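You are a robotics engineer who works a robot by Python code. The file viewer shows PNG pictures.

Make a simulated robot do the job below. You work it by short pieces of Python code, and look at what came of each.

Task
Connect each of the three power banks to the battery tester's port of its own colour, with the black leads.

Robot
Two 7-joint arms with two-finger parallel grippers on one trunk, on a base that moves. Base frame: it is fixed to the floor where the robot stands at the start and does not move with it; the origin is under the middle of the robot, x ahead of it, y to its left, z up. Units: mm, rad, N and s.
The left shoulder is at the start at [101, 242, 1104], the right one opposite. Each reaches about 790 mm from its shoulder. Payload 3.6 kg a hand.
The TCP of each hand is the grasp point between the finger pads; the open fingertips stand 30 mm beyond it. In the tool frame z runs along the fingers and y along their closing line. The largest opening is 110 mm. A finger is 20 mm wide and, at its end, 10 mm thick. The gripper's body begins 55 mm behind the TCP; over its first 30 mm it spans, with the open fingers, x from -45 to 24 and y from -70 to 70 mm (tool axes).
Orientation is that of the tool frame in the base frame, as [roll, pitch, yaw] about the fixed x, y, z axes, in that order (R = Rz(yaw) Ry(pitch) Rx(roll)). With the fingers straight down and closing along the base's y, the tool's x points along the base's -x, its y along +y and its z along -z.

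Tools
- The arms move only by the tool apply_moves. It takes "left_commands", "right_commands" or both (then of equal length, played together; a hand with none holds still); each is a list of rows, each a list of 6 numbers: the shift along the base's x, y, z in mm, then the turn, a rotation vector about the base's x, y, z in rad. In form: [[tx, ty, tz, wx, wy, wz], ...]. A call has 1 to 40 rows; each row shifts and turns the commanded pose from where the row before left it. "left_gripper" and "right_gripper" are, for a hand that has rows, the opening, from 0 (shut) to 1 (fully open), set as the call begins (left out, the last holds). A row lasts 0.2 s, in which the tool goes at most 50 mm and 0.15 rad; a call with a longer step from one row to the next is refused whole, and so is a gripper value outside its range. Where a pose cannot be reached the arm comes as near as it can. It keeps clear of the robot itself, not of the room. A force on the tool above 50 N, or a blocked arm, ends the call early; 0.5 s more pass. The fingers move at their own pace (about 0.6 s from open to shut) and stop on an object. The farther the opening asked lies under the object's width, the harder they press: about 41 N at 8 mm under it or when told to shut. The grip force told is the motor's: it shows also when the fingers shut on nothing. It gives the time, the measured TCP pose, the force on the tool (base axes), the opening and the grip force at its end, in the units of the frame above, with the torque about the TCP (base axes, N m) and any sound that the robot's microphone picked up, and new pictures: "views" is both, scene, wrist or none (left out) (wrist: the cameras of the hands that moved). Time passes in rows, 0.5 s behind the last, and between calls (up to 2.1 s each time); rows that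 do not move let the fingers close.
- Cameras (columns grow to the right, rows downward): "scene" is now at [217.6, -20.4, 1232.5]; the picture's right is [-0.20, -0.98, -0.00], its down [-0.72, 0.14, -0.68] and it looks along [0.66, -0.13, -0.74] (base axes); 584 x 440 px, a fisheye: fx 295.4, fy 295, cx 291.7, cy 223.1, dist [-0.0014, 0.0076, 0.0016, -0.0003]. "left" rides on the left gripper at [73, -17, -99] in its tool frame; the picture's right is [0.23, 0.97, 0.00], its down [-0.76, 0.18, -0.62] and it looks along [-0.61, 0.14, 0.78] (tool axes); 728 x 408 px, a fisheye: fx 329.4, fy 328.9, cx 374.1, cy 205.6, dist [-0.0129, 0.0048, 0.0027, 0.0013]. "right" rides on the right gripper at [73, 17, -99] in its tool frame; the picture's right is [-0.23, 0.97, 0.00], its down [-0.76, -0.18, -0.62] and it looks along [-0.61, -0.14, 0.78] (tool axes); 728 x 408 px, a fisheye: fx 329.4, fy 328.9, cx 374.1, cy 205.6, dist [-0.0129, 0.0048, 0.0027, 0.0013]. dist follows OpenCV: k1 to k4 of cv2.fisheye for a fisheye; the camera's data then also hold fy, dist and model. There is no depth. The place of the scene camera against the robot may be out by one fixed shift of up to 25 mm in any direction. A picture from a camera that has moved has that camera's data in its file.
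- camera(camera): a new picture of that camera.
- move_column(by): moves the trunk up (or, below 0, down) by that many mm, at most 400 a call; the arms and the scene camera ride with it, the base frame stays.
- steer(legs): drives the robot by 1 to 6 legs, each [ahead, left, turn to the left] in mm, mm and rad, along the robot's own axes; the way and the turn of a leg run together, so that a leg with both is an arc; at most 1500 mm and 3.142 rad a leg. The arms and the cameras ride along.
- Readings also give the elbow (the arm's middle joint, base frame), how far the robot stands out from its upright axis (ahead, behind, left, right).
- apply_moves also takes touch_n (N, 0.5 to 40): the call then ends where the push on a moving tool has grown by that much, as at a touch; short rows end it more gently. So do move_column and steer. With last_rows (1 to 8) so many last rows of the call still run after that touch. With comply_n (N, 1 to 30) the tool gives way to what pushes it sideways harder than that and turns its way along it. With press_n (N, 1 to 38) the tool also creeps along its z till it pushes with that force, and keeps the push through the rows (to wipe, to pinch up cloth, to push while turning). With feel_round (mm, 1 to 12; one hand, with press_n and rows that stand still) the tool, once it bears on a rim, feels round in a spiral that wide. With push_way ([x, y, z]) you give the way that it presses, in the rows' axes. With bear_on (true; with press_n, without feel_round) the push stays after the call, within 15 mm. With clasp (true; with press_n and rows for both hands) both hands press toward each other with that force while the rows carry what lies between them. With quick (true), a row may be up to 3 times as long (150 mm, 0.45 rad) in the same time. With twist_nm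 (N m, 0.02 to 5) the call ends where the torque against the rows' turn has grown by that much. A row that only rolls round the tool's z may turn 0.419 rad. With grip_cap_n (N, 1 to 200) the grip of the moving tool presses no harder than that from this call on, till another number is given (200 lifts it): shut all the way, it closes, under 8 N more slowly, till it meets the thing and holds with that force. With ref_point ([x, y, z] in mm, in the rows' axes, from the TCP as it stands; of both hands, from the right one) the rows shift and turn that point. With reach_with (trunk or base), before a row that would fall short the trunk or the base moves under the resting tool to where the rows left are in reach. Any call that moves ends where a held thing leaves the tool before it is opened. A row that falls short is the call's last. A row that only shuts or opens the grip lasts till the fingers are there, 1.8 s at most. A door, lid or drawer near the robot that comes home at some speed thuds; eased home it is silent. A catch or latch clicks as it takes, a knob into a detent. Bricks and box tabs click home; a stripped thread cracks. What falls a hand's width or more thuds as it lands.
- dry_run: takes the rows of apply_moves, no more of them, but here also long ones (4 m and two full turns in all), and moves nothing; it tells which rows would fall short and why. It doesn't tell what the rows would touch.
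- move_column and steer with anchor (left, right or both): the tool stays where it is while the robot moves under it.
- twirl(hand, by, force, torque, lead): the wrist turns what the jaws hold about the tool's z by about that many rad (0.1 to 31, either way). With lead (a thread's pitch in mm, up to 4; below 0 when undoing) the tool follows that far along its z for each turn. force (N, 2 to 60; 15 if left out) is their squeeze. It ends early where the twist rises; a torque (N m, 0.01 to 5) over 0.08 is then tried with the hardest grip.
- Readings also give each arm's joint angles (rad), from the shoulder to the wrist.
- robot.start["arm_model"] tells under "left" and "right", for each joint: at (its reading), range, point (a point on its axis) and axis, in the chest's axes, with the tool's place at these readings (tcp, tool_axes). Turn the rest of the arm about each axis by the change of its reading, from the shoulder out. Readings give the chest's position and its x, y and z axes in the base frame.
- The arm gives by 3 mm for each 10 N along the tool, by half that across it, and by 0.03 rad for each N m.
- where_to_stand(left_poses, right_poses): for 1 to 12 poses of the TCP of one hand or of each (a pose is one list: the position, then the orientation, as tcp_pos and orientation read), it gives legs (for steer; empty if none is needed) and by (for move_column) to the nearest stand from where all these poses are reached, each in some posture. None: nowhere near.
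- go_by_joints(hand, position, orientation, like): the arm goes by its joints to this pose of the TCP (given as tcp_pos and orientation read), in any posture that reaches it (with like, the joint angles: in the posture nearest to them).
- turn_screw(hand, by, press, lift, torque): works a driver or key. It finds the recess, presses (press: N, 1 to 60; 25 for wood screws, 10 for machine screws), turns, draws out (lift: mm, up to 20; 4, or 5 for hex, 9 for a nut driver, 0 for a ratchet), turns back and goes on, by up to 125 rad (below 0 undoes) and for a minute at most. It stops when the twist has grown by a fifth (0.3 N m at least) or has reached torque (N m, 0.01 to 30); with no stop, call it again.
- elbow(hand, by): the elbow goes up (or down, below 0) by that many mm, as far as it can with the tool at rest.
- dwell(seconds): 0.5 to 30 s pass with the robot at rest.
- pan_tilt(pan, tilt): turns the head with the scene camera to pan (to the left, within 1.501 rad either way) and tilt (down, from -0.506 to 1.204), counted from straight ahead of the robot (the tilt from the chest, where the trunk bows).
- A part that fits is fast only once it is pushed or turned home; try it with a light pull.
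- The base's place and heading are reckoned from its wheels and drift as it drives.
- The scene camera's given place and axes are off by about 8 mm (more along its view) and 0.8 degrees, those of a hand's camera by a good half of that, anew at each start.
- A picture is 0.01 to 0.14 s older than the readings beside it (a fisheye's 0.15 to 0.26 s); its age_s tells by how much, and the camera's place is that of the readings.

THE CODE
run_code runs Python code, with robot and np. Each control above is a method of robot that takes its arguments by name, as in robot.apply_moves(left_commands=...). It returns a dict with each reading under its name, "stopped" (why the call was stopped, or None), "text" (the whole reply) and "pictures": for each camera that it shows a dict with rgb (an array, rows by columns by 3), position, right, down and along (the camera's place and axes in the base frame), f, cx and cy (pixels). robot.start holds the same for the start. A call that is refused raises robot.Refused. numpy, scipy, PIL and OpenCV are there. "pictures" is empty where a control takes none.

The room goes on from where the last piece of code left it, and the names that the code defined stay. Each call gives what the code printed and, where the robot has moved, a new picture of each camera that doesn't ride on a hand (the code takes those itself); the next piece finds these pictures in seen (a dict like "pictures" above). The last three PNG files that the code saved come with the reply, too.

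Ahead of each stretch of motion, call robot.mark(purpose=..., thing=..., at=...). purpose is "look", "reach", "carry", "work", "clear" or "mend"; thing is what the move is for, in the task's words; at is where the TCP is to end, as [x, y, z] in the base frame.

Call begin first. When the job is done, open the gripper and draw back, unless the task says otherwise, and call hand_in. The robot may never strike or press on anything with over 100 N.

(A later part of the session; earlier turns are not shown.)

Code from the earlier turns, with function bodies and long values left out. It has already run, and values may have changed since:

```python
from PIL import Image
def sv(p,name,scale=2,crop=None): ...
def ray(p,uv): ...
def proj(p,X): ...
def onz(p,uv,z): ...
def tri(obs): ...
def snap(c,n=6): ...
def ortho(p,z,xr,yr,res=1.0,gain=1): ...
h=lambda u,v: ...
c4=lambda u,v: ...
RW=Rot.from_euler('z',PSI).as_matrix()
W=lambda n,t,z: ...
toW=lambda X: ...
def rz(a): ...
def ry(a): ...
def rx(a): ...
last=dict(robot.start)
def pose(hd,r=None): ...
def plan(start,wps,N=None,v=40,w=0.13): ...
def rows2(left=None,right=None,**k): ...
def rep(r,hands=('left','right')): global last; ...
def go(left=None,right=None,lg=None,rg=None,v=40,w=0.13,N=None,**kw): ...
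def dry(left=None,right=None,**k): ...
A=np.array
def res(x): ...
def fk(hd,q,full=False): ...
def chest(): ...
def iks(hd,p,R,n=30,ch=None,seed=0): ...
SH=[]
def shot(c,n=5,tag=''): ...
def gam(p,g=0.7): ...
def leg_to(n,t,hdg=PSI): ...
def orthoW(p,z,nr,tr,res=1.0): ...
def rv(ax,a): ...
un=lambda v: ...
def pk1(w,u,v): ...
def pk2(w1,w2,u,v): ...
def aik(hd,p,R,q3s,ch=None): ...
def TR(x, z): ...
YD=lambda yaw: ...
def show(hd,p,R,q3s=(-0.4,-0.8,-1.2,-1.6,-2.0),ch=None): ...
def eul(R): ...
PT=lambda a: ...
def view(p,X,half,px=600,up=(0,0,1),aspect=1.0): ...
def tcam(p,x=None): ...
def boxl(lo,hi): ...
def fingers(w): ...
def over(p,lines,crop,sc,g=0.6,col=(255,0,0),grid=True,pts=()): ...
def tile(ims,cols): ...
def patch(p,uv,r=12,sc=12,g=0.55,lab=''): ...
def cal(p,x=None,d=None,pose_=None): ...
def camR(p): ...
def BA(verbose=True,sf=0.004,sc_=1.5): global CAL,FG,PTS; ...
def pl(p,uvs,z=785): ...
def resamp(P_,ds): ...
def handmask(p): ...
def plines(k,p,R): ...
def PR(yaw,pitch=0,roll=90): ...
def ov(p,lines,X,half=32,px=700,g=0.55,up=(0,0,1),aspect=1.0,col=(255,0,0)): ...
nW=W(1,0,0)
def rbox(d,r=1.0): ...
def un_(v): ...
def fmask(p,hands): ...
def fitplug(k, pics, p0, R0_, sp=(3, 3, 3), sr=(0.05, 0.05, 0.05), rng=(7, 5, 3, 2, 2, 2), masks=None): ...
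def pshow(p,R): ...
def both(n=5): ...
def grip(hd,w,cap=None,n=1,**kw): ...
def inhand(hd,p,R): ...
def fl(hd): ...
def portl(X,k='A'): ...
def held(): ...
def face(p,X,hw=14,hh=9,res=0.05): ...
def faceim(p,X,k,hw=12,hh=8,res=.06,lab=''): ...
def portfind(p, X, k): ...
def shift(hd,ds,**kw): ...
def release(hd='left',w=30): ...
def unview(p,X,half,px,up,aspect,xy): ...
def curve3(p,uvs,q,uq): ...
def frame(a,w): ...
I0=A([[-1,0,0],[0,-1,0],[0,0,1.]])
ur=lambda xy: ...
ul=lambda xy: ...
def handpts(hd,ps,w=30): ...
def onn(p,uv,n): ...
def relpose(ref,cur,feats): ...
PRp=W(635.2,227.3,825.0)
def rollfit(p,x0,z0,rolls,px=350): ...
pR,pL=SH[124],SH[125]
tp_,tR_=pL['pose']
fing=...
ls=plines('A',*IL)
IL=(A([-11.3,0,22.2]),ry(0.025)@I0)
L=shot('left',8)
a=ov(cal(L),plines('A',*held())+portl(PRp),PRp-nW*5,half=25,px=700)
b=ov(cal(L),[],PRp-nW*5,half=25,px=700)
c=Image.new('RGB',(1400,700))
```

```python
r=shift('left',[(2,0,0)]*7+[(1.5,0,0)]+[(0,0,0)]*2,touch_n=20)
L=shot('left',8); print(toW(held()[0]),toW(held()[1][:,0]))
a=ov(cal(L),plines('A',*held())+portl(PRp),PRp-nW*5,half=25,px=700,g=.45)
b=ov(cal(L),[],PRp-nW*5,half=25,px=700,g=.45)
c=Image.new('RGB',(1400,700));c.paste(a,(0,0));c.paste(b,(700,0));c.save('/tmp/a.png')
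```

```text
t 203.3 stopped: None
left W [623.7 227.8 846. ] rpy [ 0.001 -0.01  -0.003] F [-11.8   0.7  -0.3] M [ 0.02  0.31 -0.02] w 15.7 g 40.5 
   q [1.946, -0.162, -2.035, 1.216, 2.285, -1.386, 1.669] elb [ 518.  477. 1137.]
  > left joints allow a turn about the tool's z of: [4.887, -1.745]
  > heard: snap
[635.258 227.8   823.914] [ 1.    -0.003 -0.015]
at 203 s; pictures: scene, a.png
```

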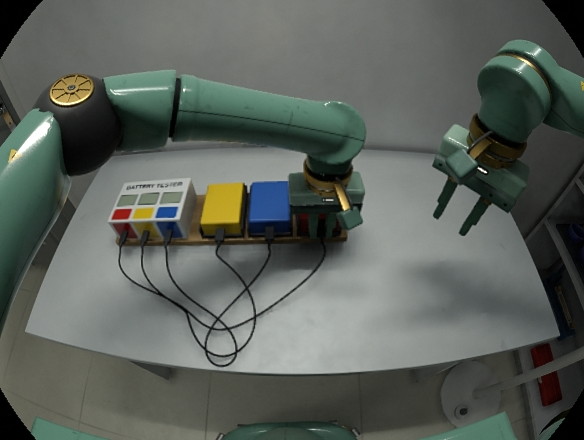

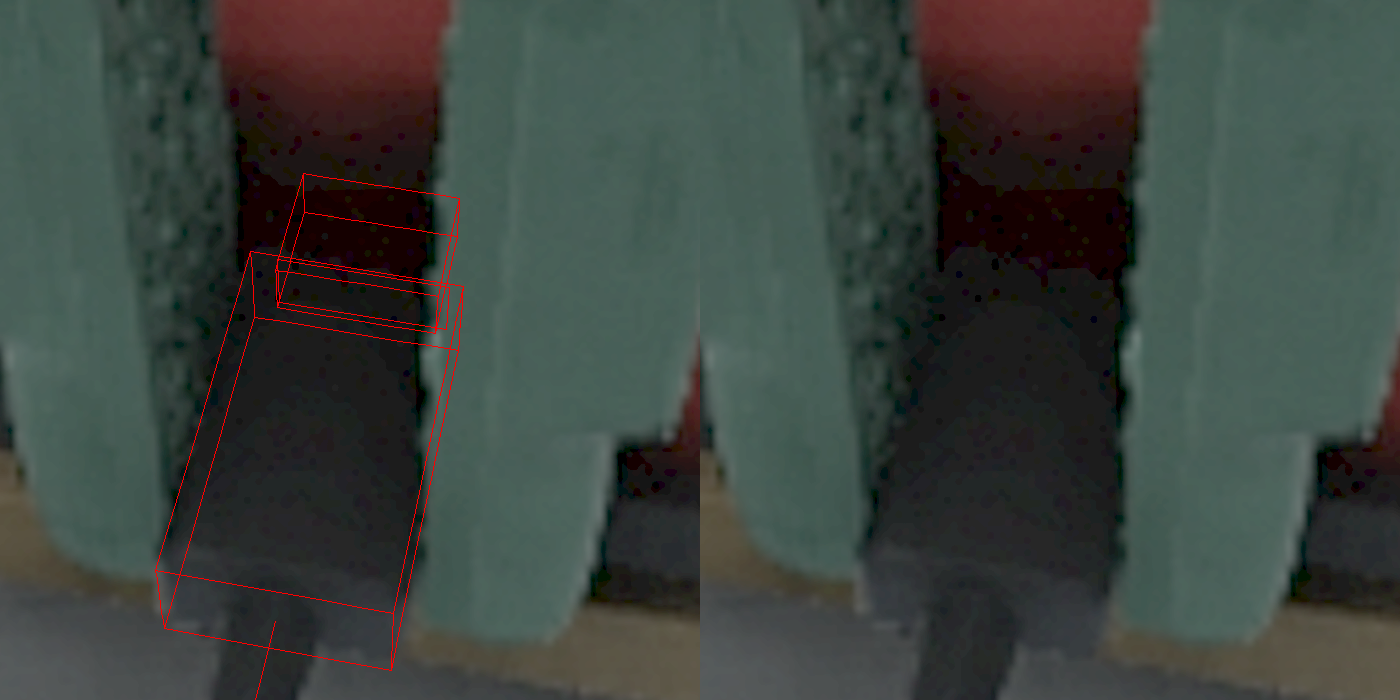

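```python
r=shift('left',[(1.5,0,0)]+[(0,0,0)]*2,touch_n=8)
F=toW(last['left_contact_force'])[0]
b_=(abs(F)+2.5)*0.47
r=shift('left',[(-b_/4,0,0)]*4+[(0,0,0)]*3)
L=shot('left',8); print(toW(held()[0]),toW(held()[1][:,0]))
a=ov(cal(L),plines('A',*held())+portl(PRp),PRp-nW*5,half=25,px=700,g=.45)
b=ov(cal(L),[],PRp-nW*5,half=25,px=700,g=.45)
c=Image.new('RGB',(1400,700));c.paste(a,(0,0));c.paste(b,(700,0));c.save('/tmp/a.png')
```

```text
t 204.1 stopped: None
left W [625.7 226.9 846.8] rpy [-0.002 -0.01  -0.003] F [-11.6   1.1  -0.2] M [ 0.01  0.26 -0.04] w 15.7 g 41.0 
   q [1.944, -0.164, -2.035, 1.208, 2.286, -1.388, 1.663] elb [ 519.  476. 1138.]
  > left joints allow a turn about the tool's z of: [4.887, -1.745]
t 205.6 stopped: None
left W [626.9 226.1 847.9] rpy [-0.002 -0.021  0.   ] F [-1.6 -1.1  0.2] M [-0.04  0.1  -0.06] w 15.7 g 40.7 
   q [1.953, -0.159, -2.037, 1.23, 2.271, -1.375, 1.679] elb [ 519.  478. 1141.]
  > left joints allow a turn about the tool's z of: [5.061, -1.745]
[638.669 226.029 825.942] [ 1.     0.    -0.004]
at 206 s; pictures: scene, a.png
```

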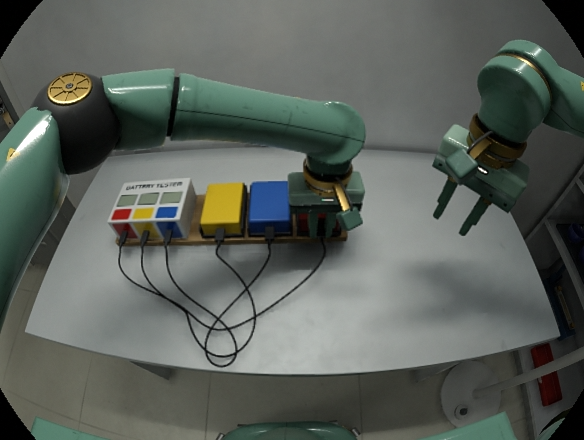

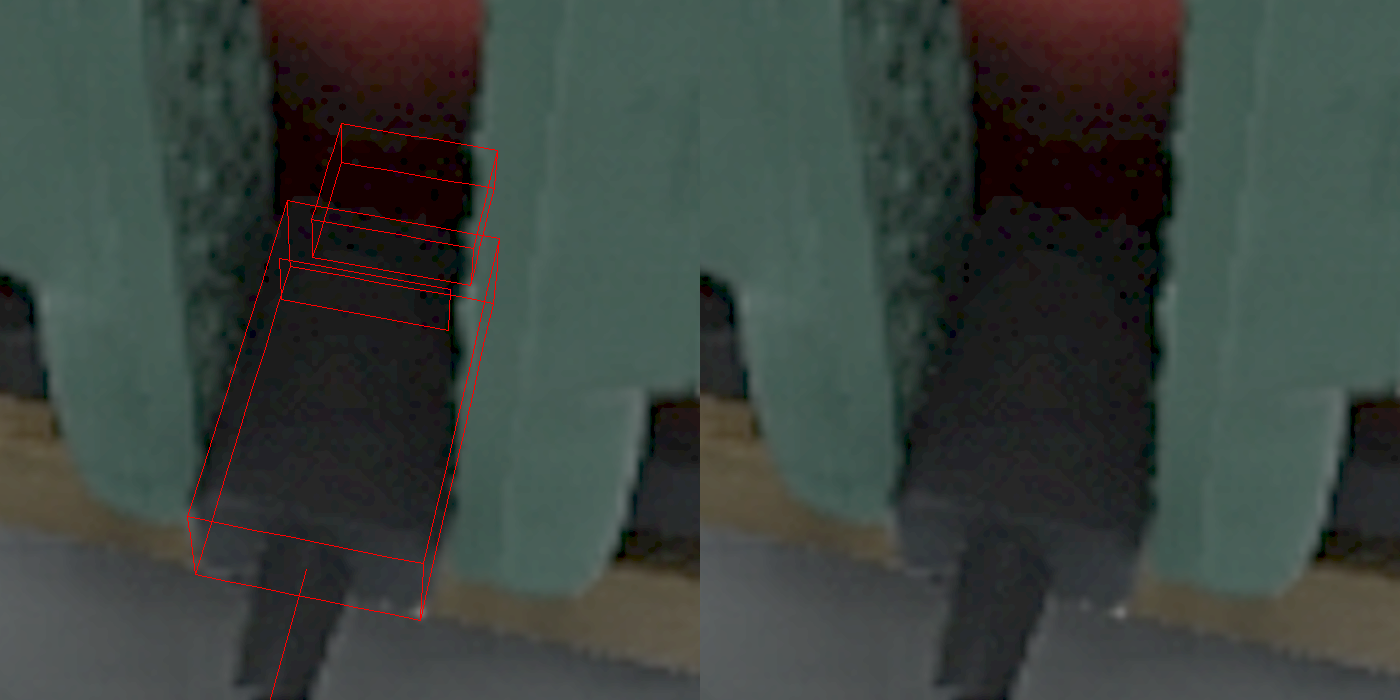

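```python
r=shift('left',[(-1.2,0,0)]*2+[(0,0,0)]*3)
L=shot('left',8); print(toW(held()[0]))
c=Image.new('RGB',(1800,600))
for i,p in enumerate(SH[-3:]):
    c.paste(ov(tcam(p),plines('A',*IL),IL[0],half=55,px=600,g=.5,up=(0,0,-1)),(600*i,0))
c.save('/tmp/a.png')
```

```text
t 206.7 stopped: None
left W [625.  226.4 846. ] rpy [-0.002 -0.023  0.003] F [1.4 0.  0. ] M [ 0.    0.   -0.03] w 15.7 g 41.4 
   q [1.955, -0.159, -2.039, 1.239, 2.265, -1.37, 1.686] elb [ 519.  478. 1141.]
  > left joints allow a turn about the tool's z of: [5.061, -1.745]
[636.764 226.369 824.066]
at 207 s; pictures: scene, a.png
```

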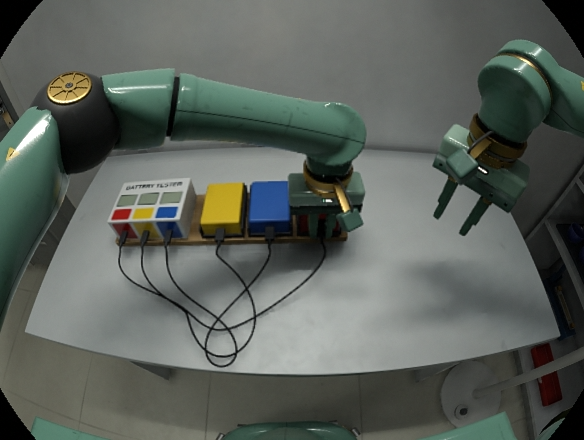

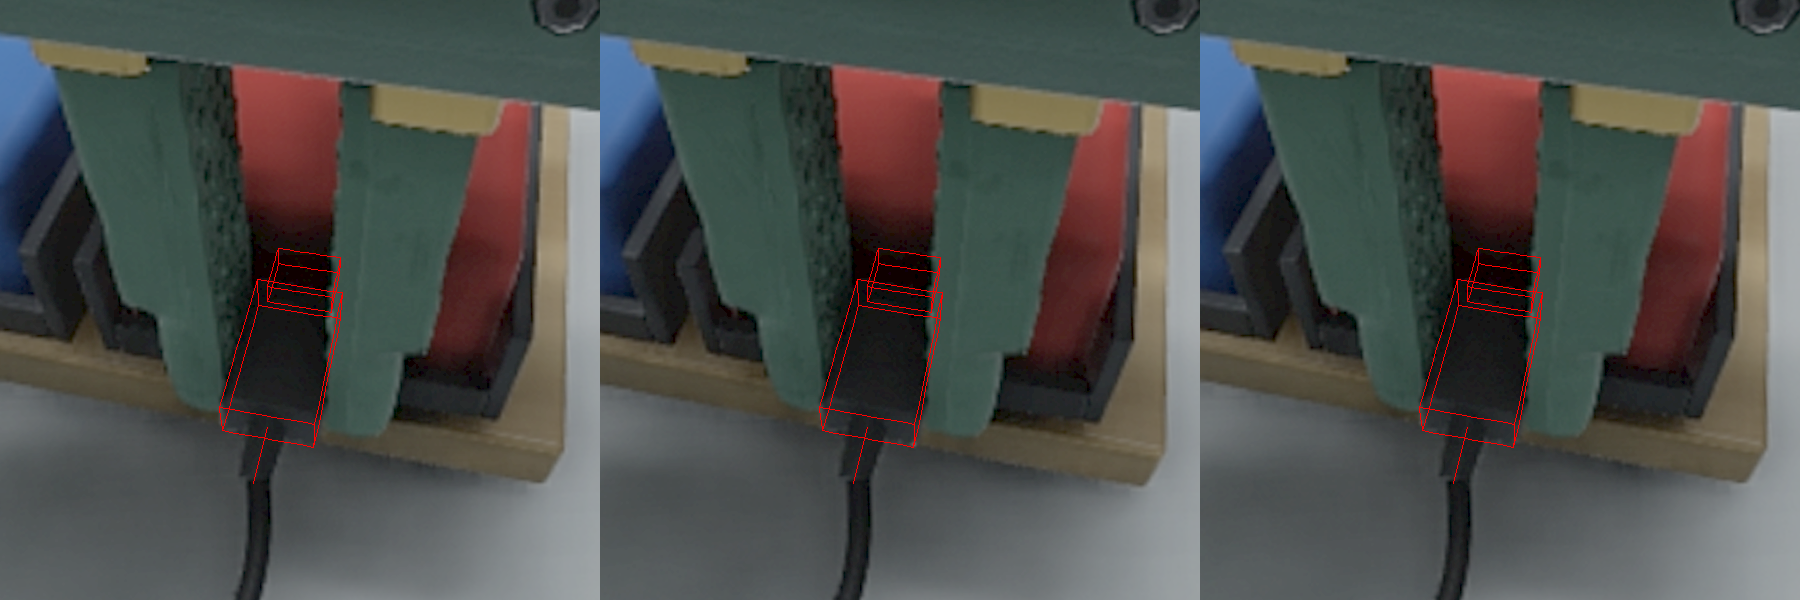

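```python
robot.mark(purpose='clear',thing="black lead's plug in the red power bank",at=W(560,400,985).tolist())
r=release('left',32)
L=shot('left',10)
Pm=(PRp+nW*1.5,RW)
a=ov(cal(L),plines('A',*held()),PRp-nW*10,half=45,px=750,g=.45)
b=ov(cal(L),[],PRp-nW*10,half=45,px=750,g=.45)
c=Image.new('RGB',(1500,750));c.paste(a,(0,0));c.paste(b,(750,0));c.save('/tmp/a.png')
```

```text
t 207.5 stopped: None
left W [623.2 228.3 847.1] rpy [-0.002 -0.021  0.003] F [0.1 0.  0. ] M [-0.06  0.03 -0.01] w 31.8 g 0.0 
   q [1.955, -0.159, -2.039, 1.239, 2.267, -1.372, 1.686] elb [ 518.  476. 1142.]
  > left joints allow a turn about the tool's z of: [5.061, -1.745]
at 208 s; pictures: scene, a.png
```

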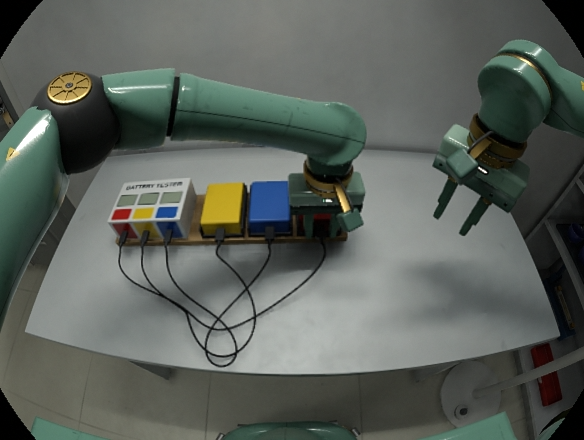

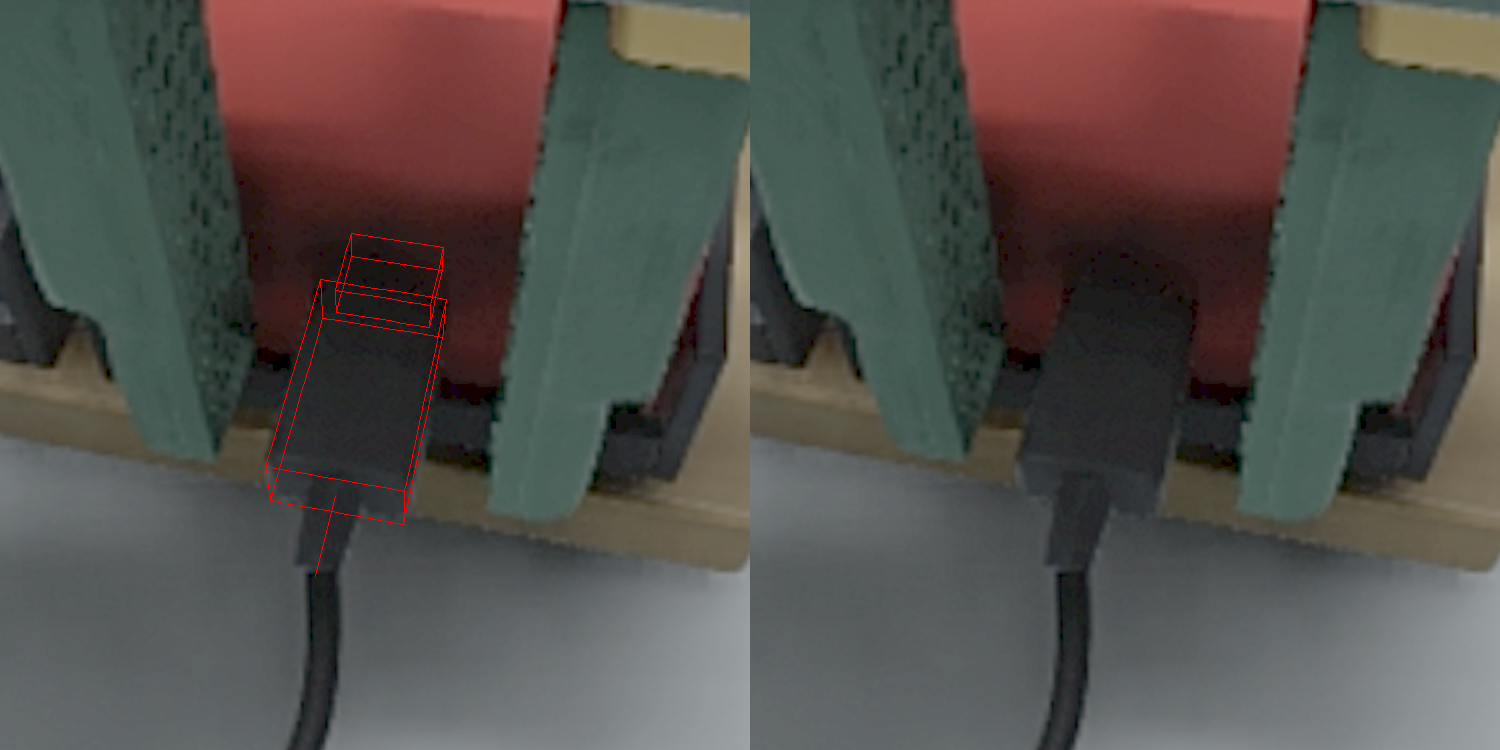

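```python
robot.mark(purpose='clear',thing="black lead's plug in the red power bank",at=W(540,500,985).tolist())
r=go([(W(612,227.5,893),YD(0)),(W(540,500,985),YD(0))],None,v=40)
L=shot('left',10);S=shot('scene',10)
Image.fromarray(gam(L['rgb'],.7)).resize((1820,1020),Image.LANCZOS).save('/tmp/a.png')
Image.fromarray(gam(S['rgb'],.8)).crop((80,150,400,390)).resize((1440,1080),Image.LANCZOS).save('/tmp/b.png')
```

```text
t 210.5 stopped: None
left W [539.3 497.1 985.5] rpy [ 0.003 -0.007 -0.001] F [-0.2  0.8  0.4] M [-0.02  0.02  0.  ] w 31.8 g 0.1 
   q [2.44, 0.777, -2.072, 2.164, 2.389, -1.566, 1.682] elb [ 415.  753. 1240.]
  > left joints allow a turn about the tool's z of: [5.585, -1.745]
at 211 s; pictures: scene, a.png, b.png
```

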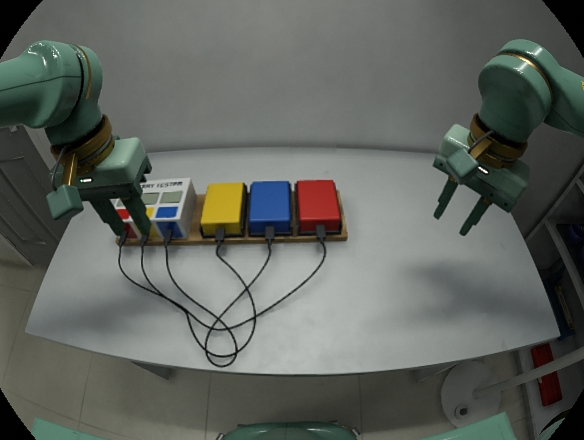

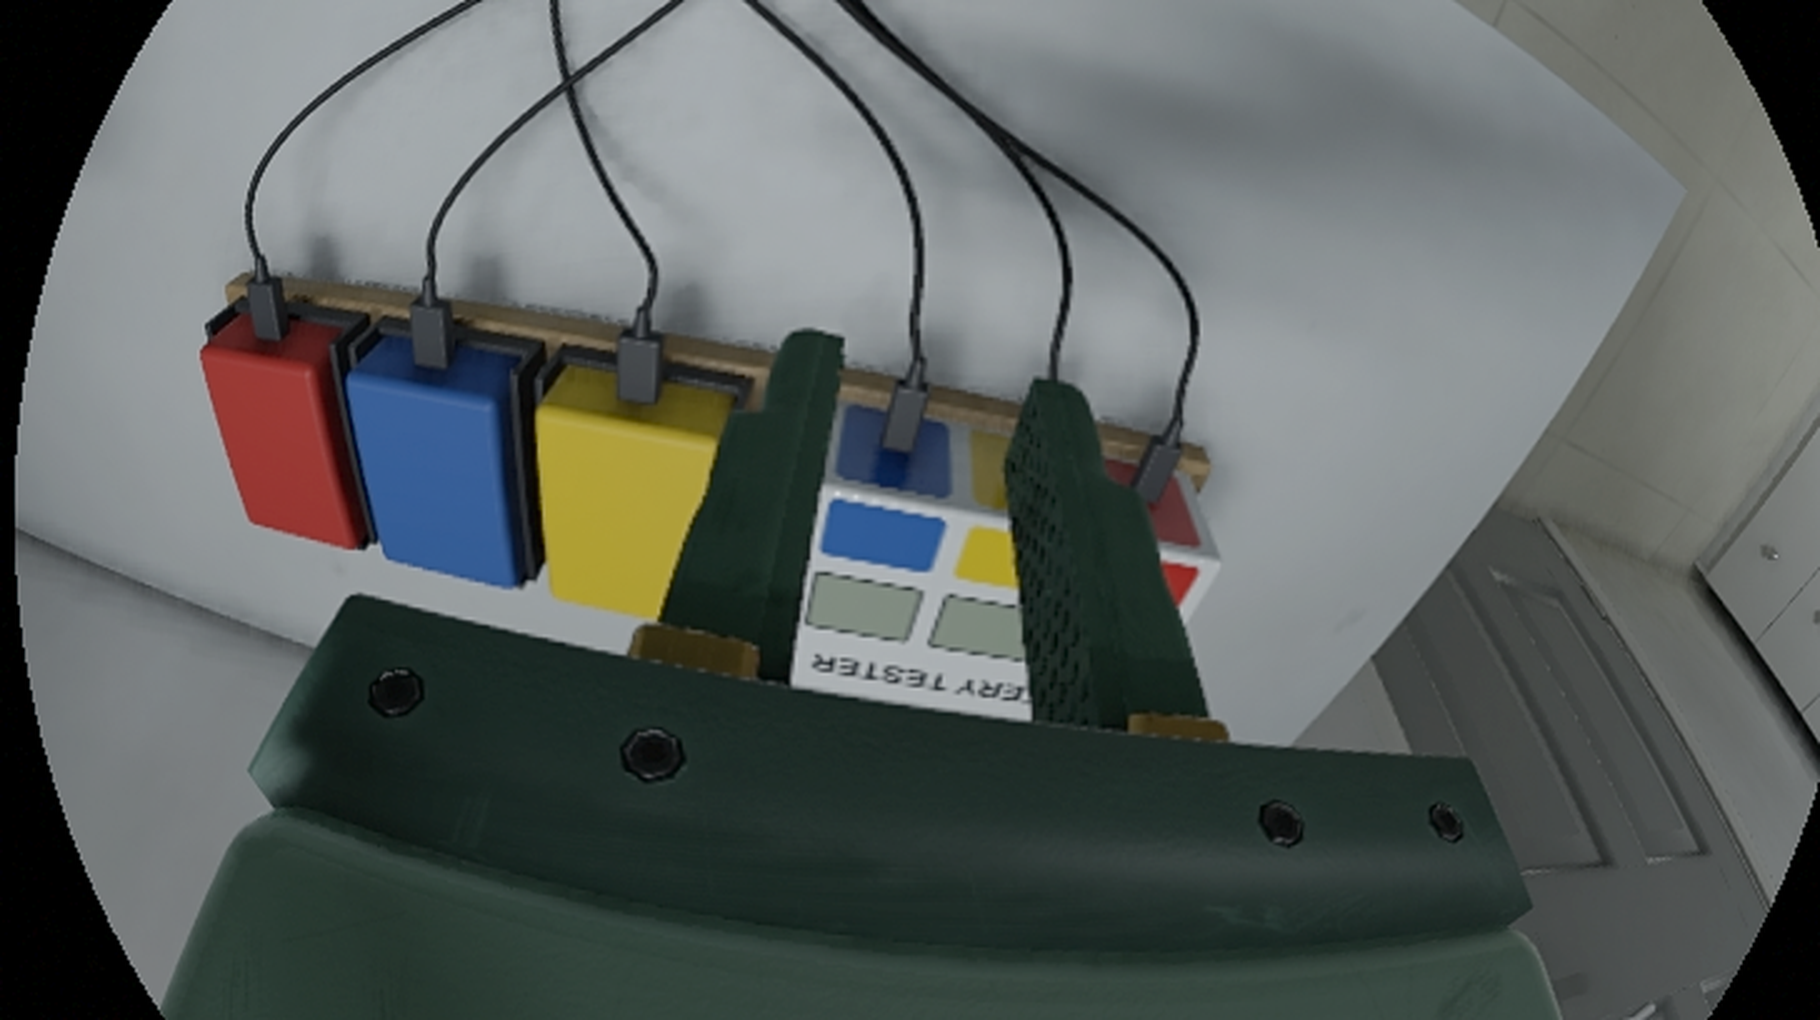

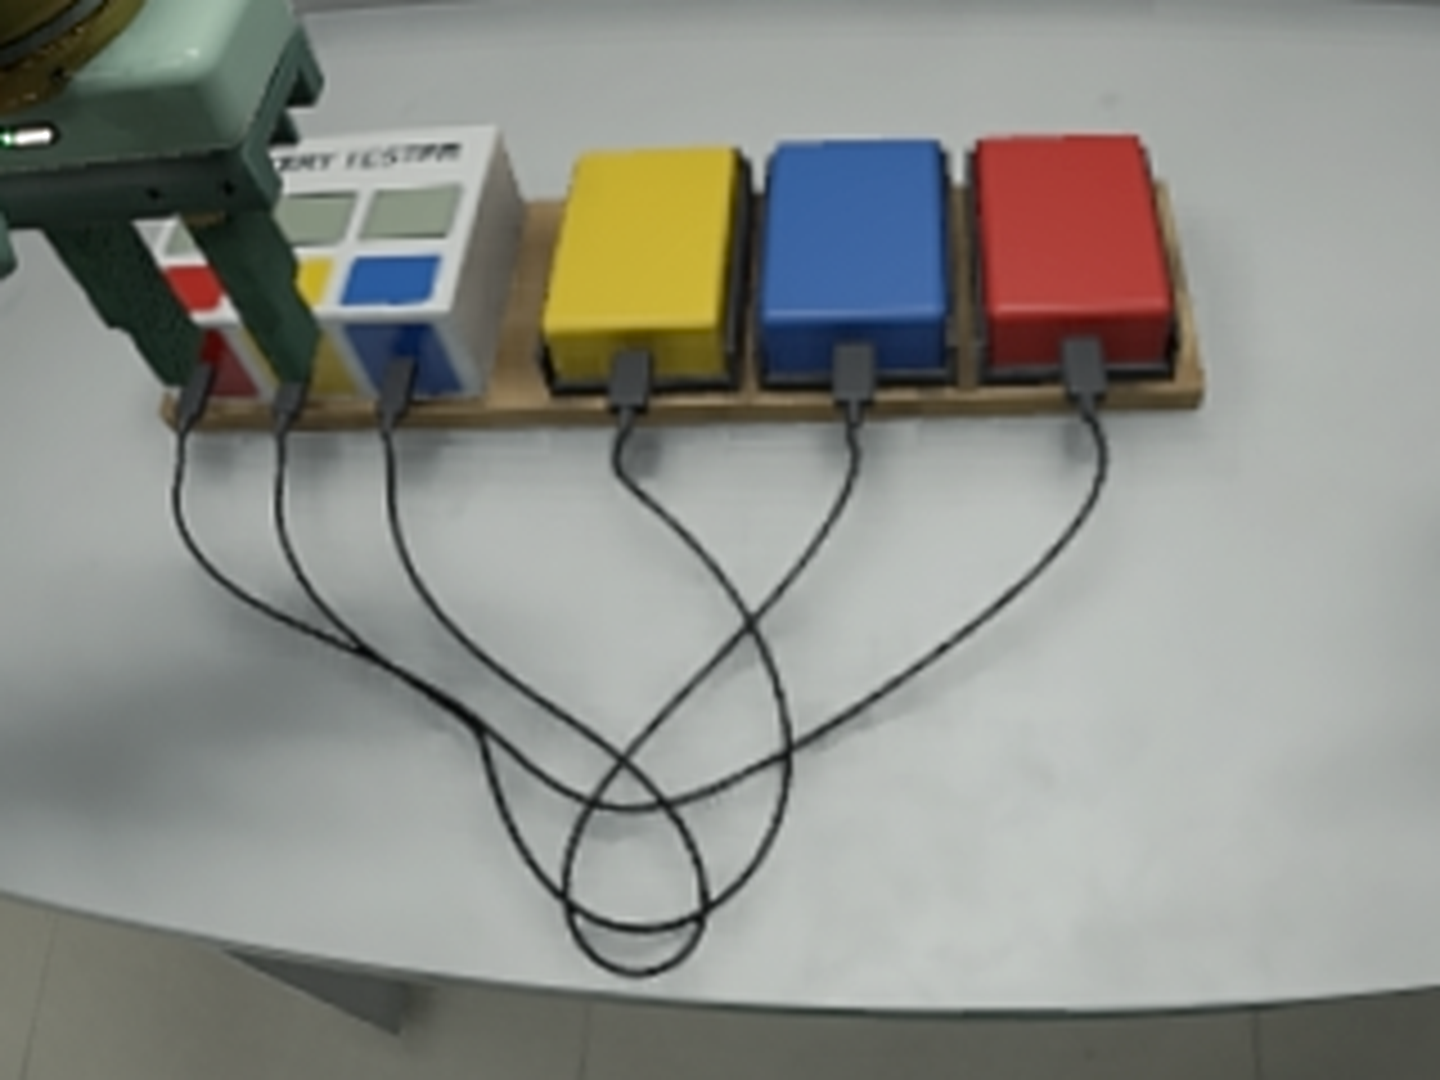

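```python
c=Image.new('RGB',(1500,1000))
for i,(t_,z_,dn,k) in enumerate([(227.3,825,1.5,'A'),(316.7,825,1.5,'A'),(406.9,825,1.5,'A'),(506.8,827.7,1.5,'C'),(556.9,827.7,1.5,'C'),(606.9,827.7,1.5,'C')]):
    X=W(635.3+dn,t_,z_)
    c.paste(ov(cal(L),[],X-nW*10,half=35,px=500,g=.6),(500*(i%3),500*(i//3)))
c.save('/tmp/a.png')
d=Image.new('RGB',(1400,700))
for i,p in enumerate([SH[129],S]):
    d.paste(Image.fromarray(gam(p['rgb'],.7)).crop((105,190,195,280)).resize((700,700),Image.LANCZOS),(700*i,0))
d.save('/tmp/b.png')
```

```text
at 211 s; pictures: a.png, b.png
```

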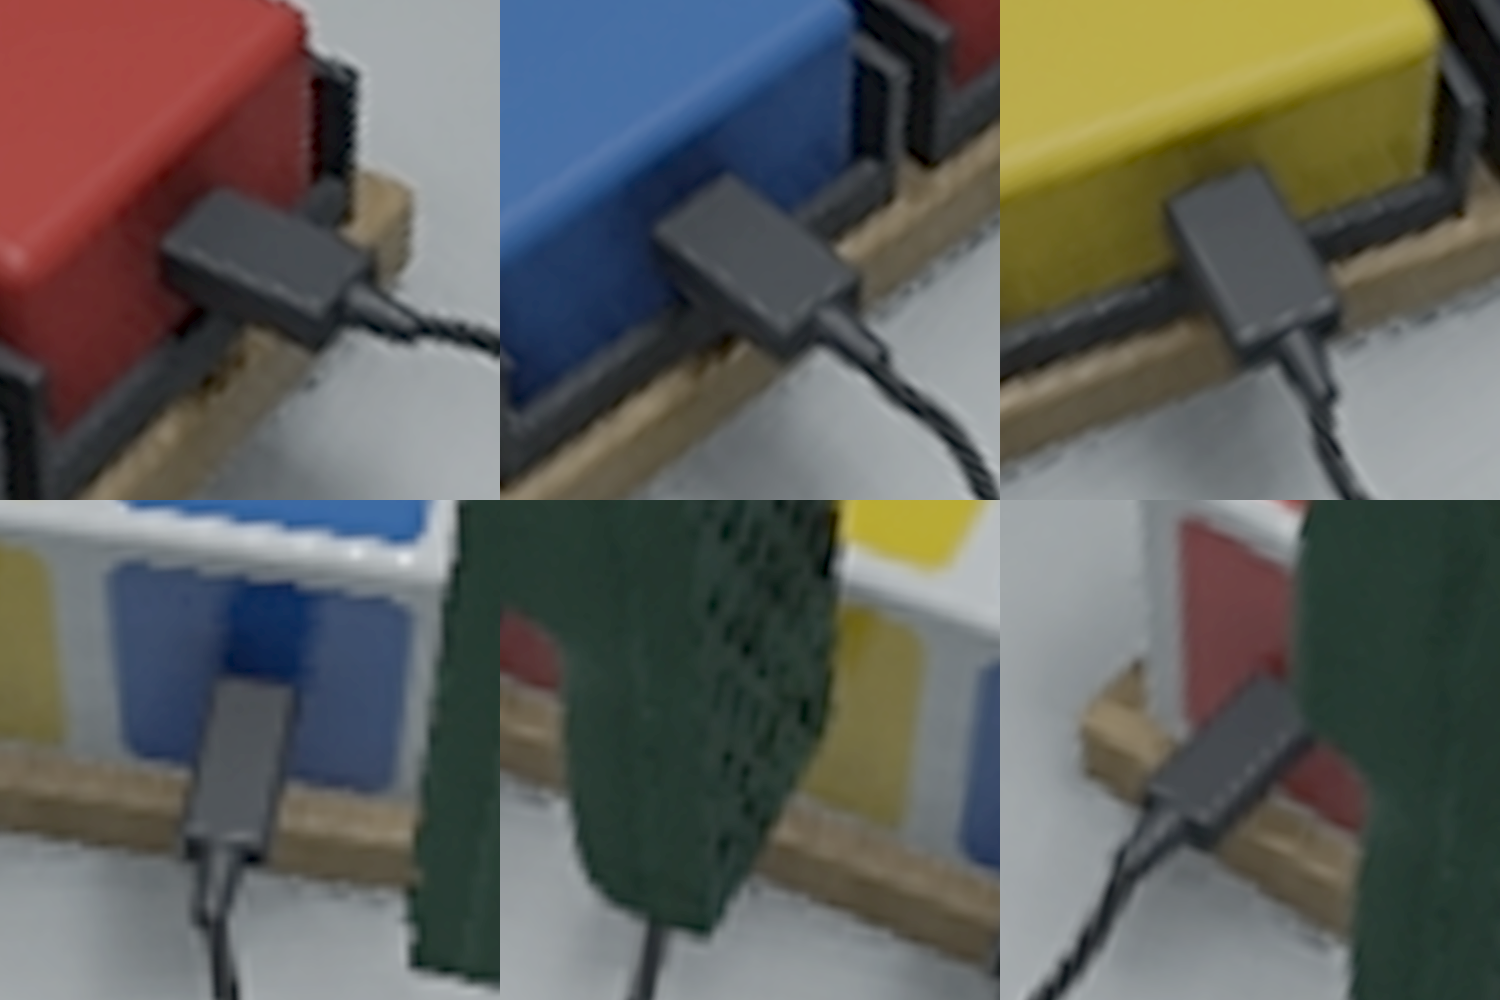

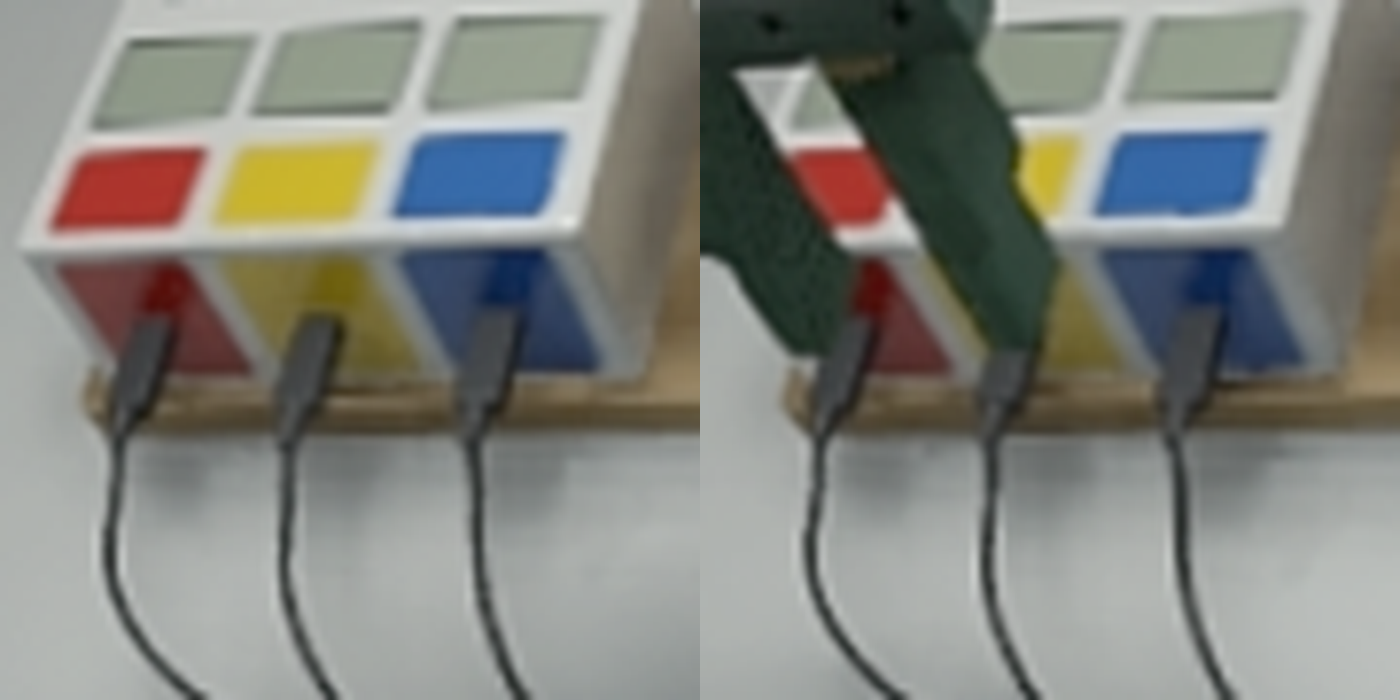

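Request:
hand_in()

```text
Handed in.
```

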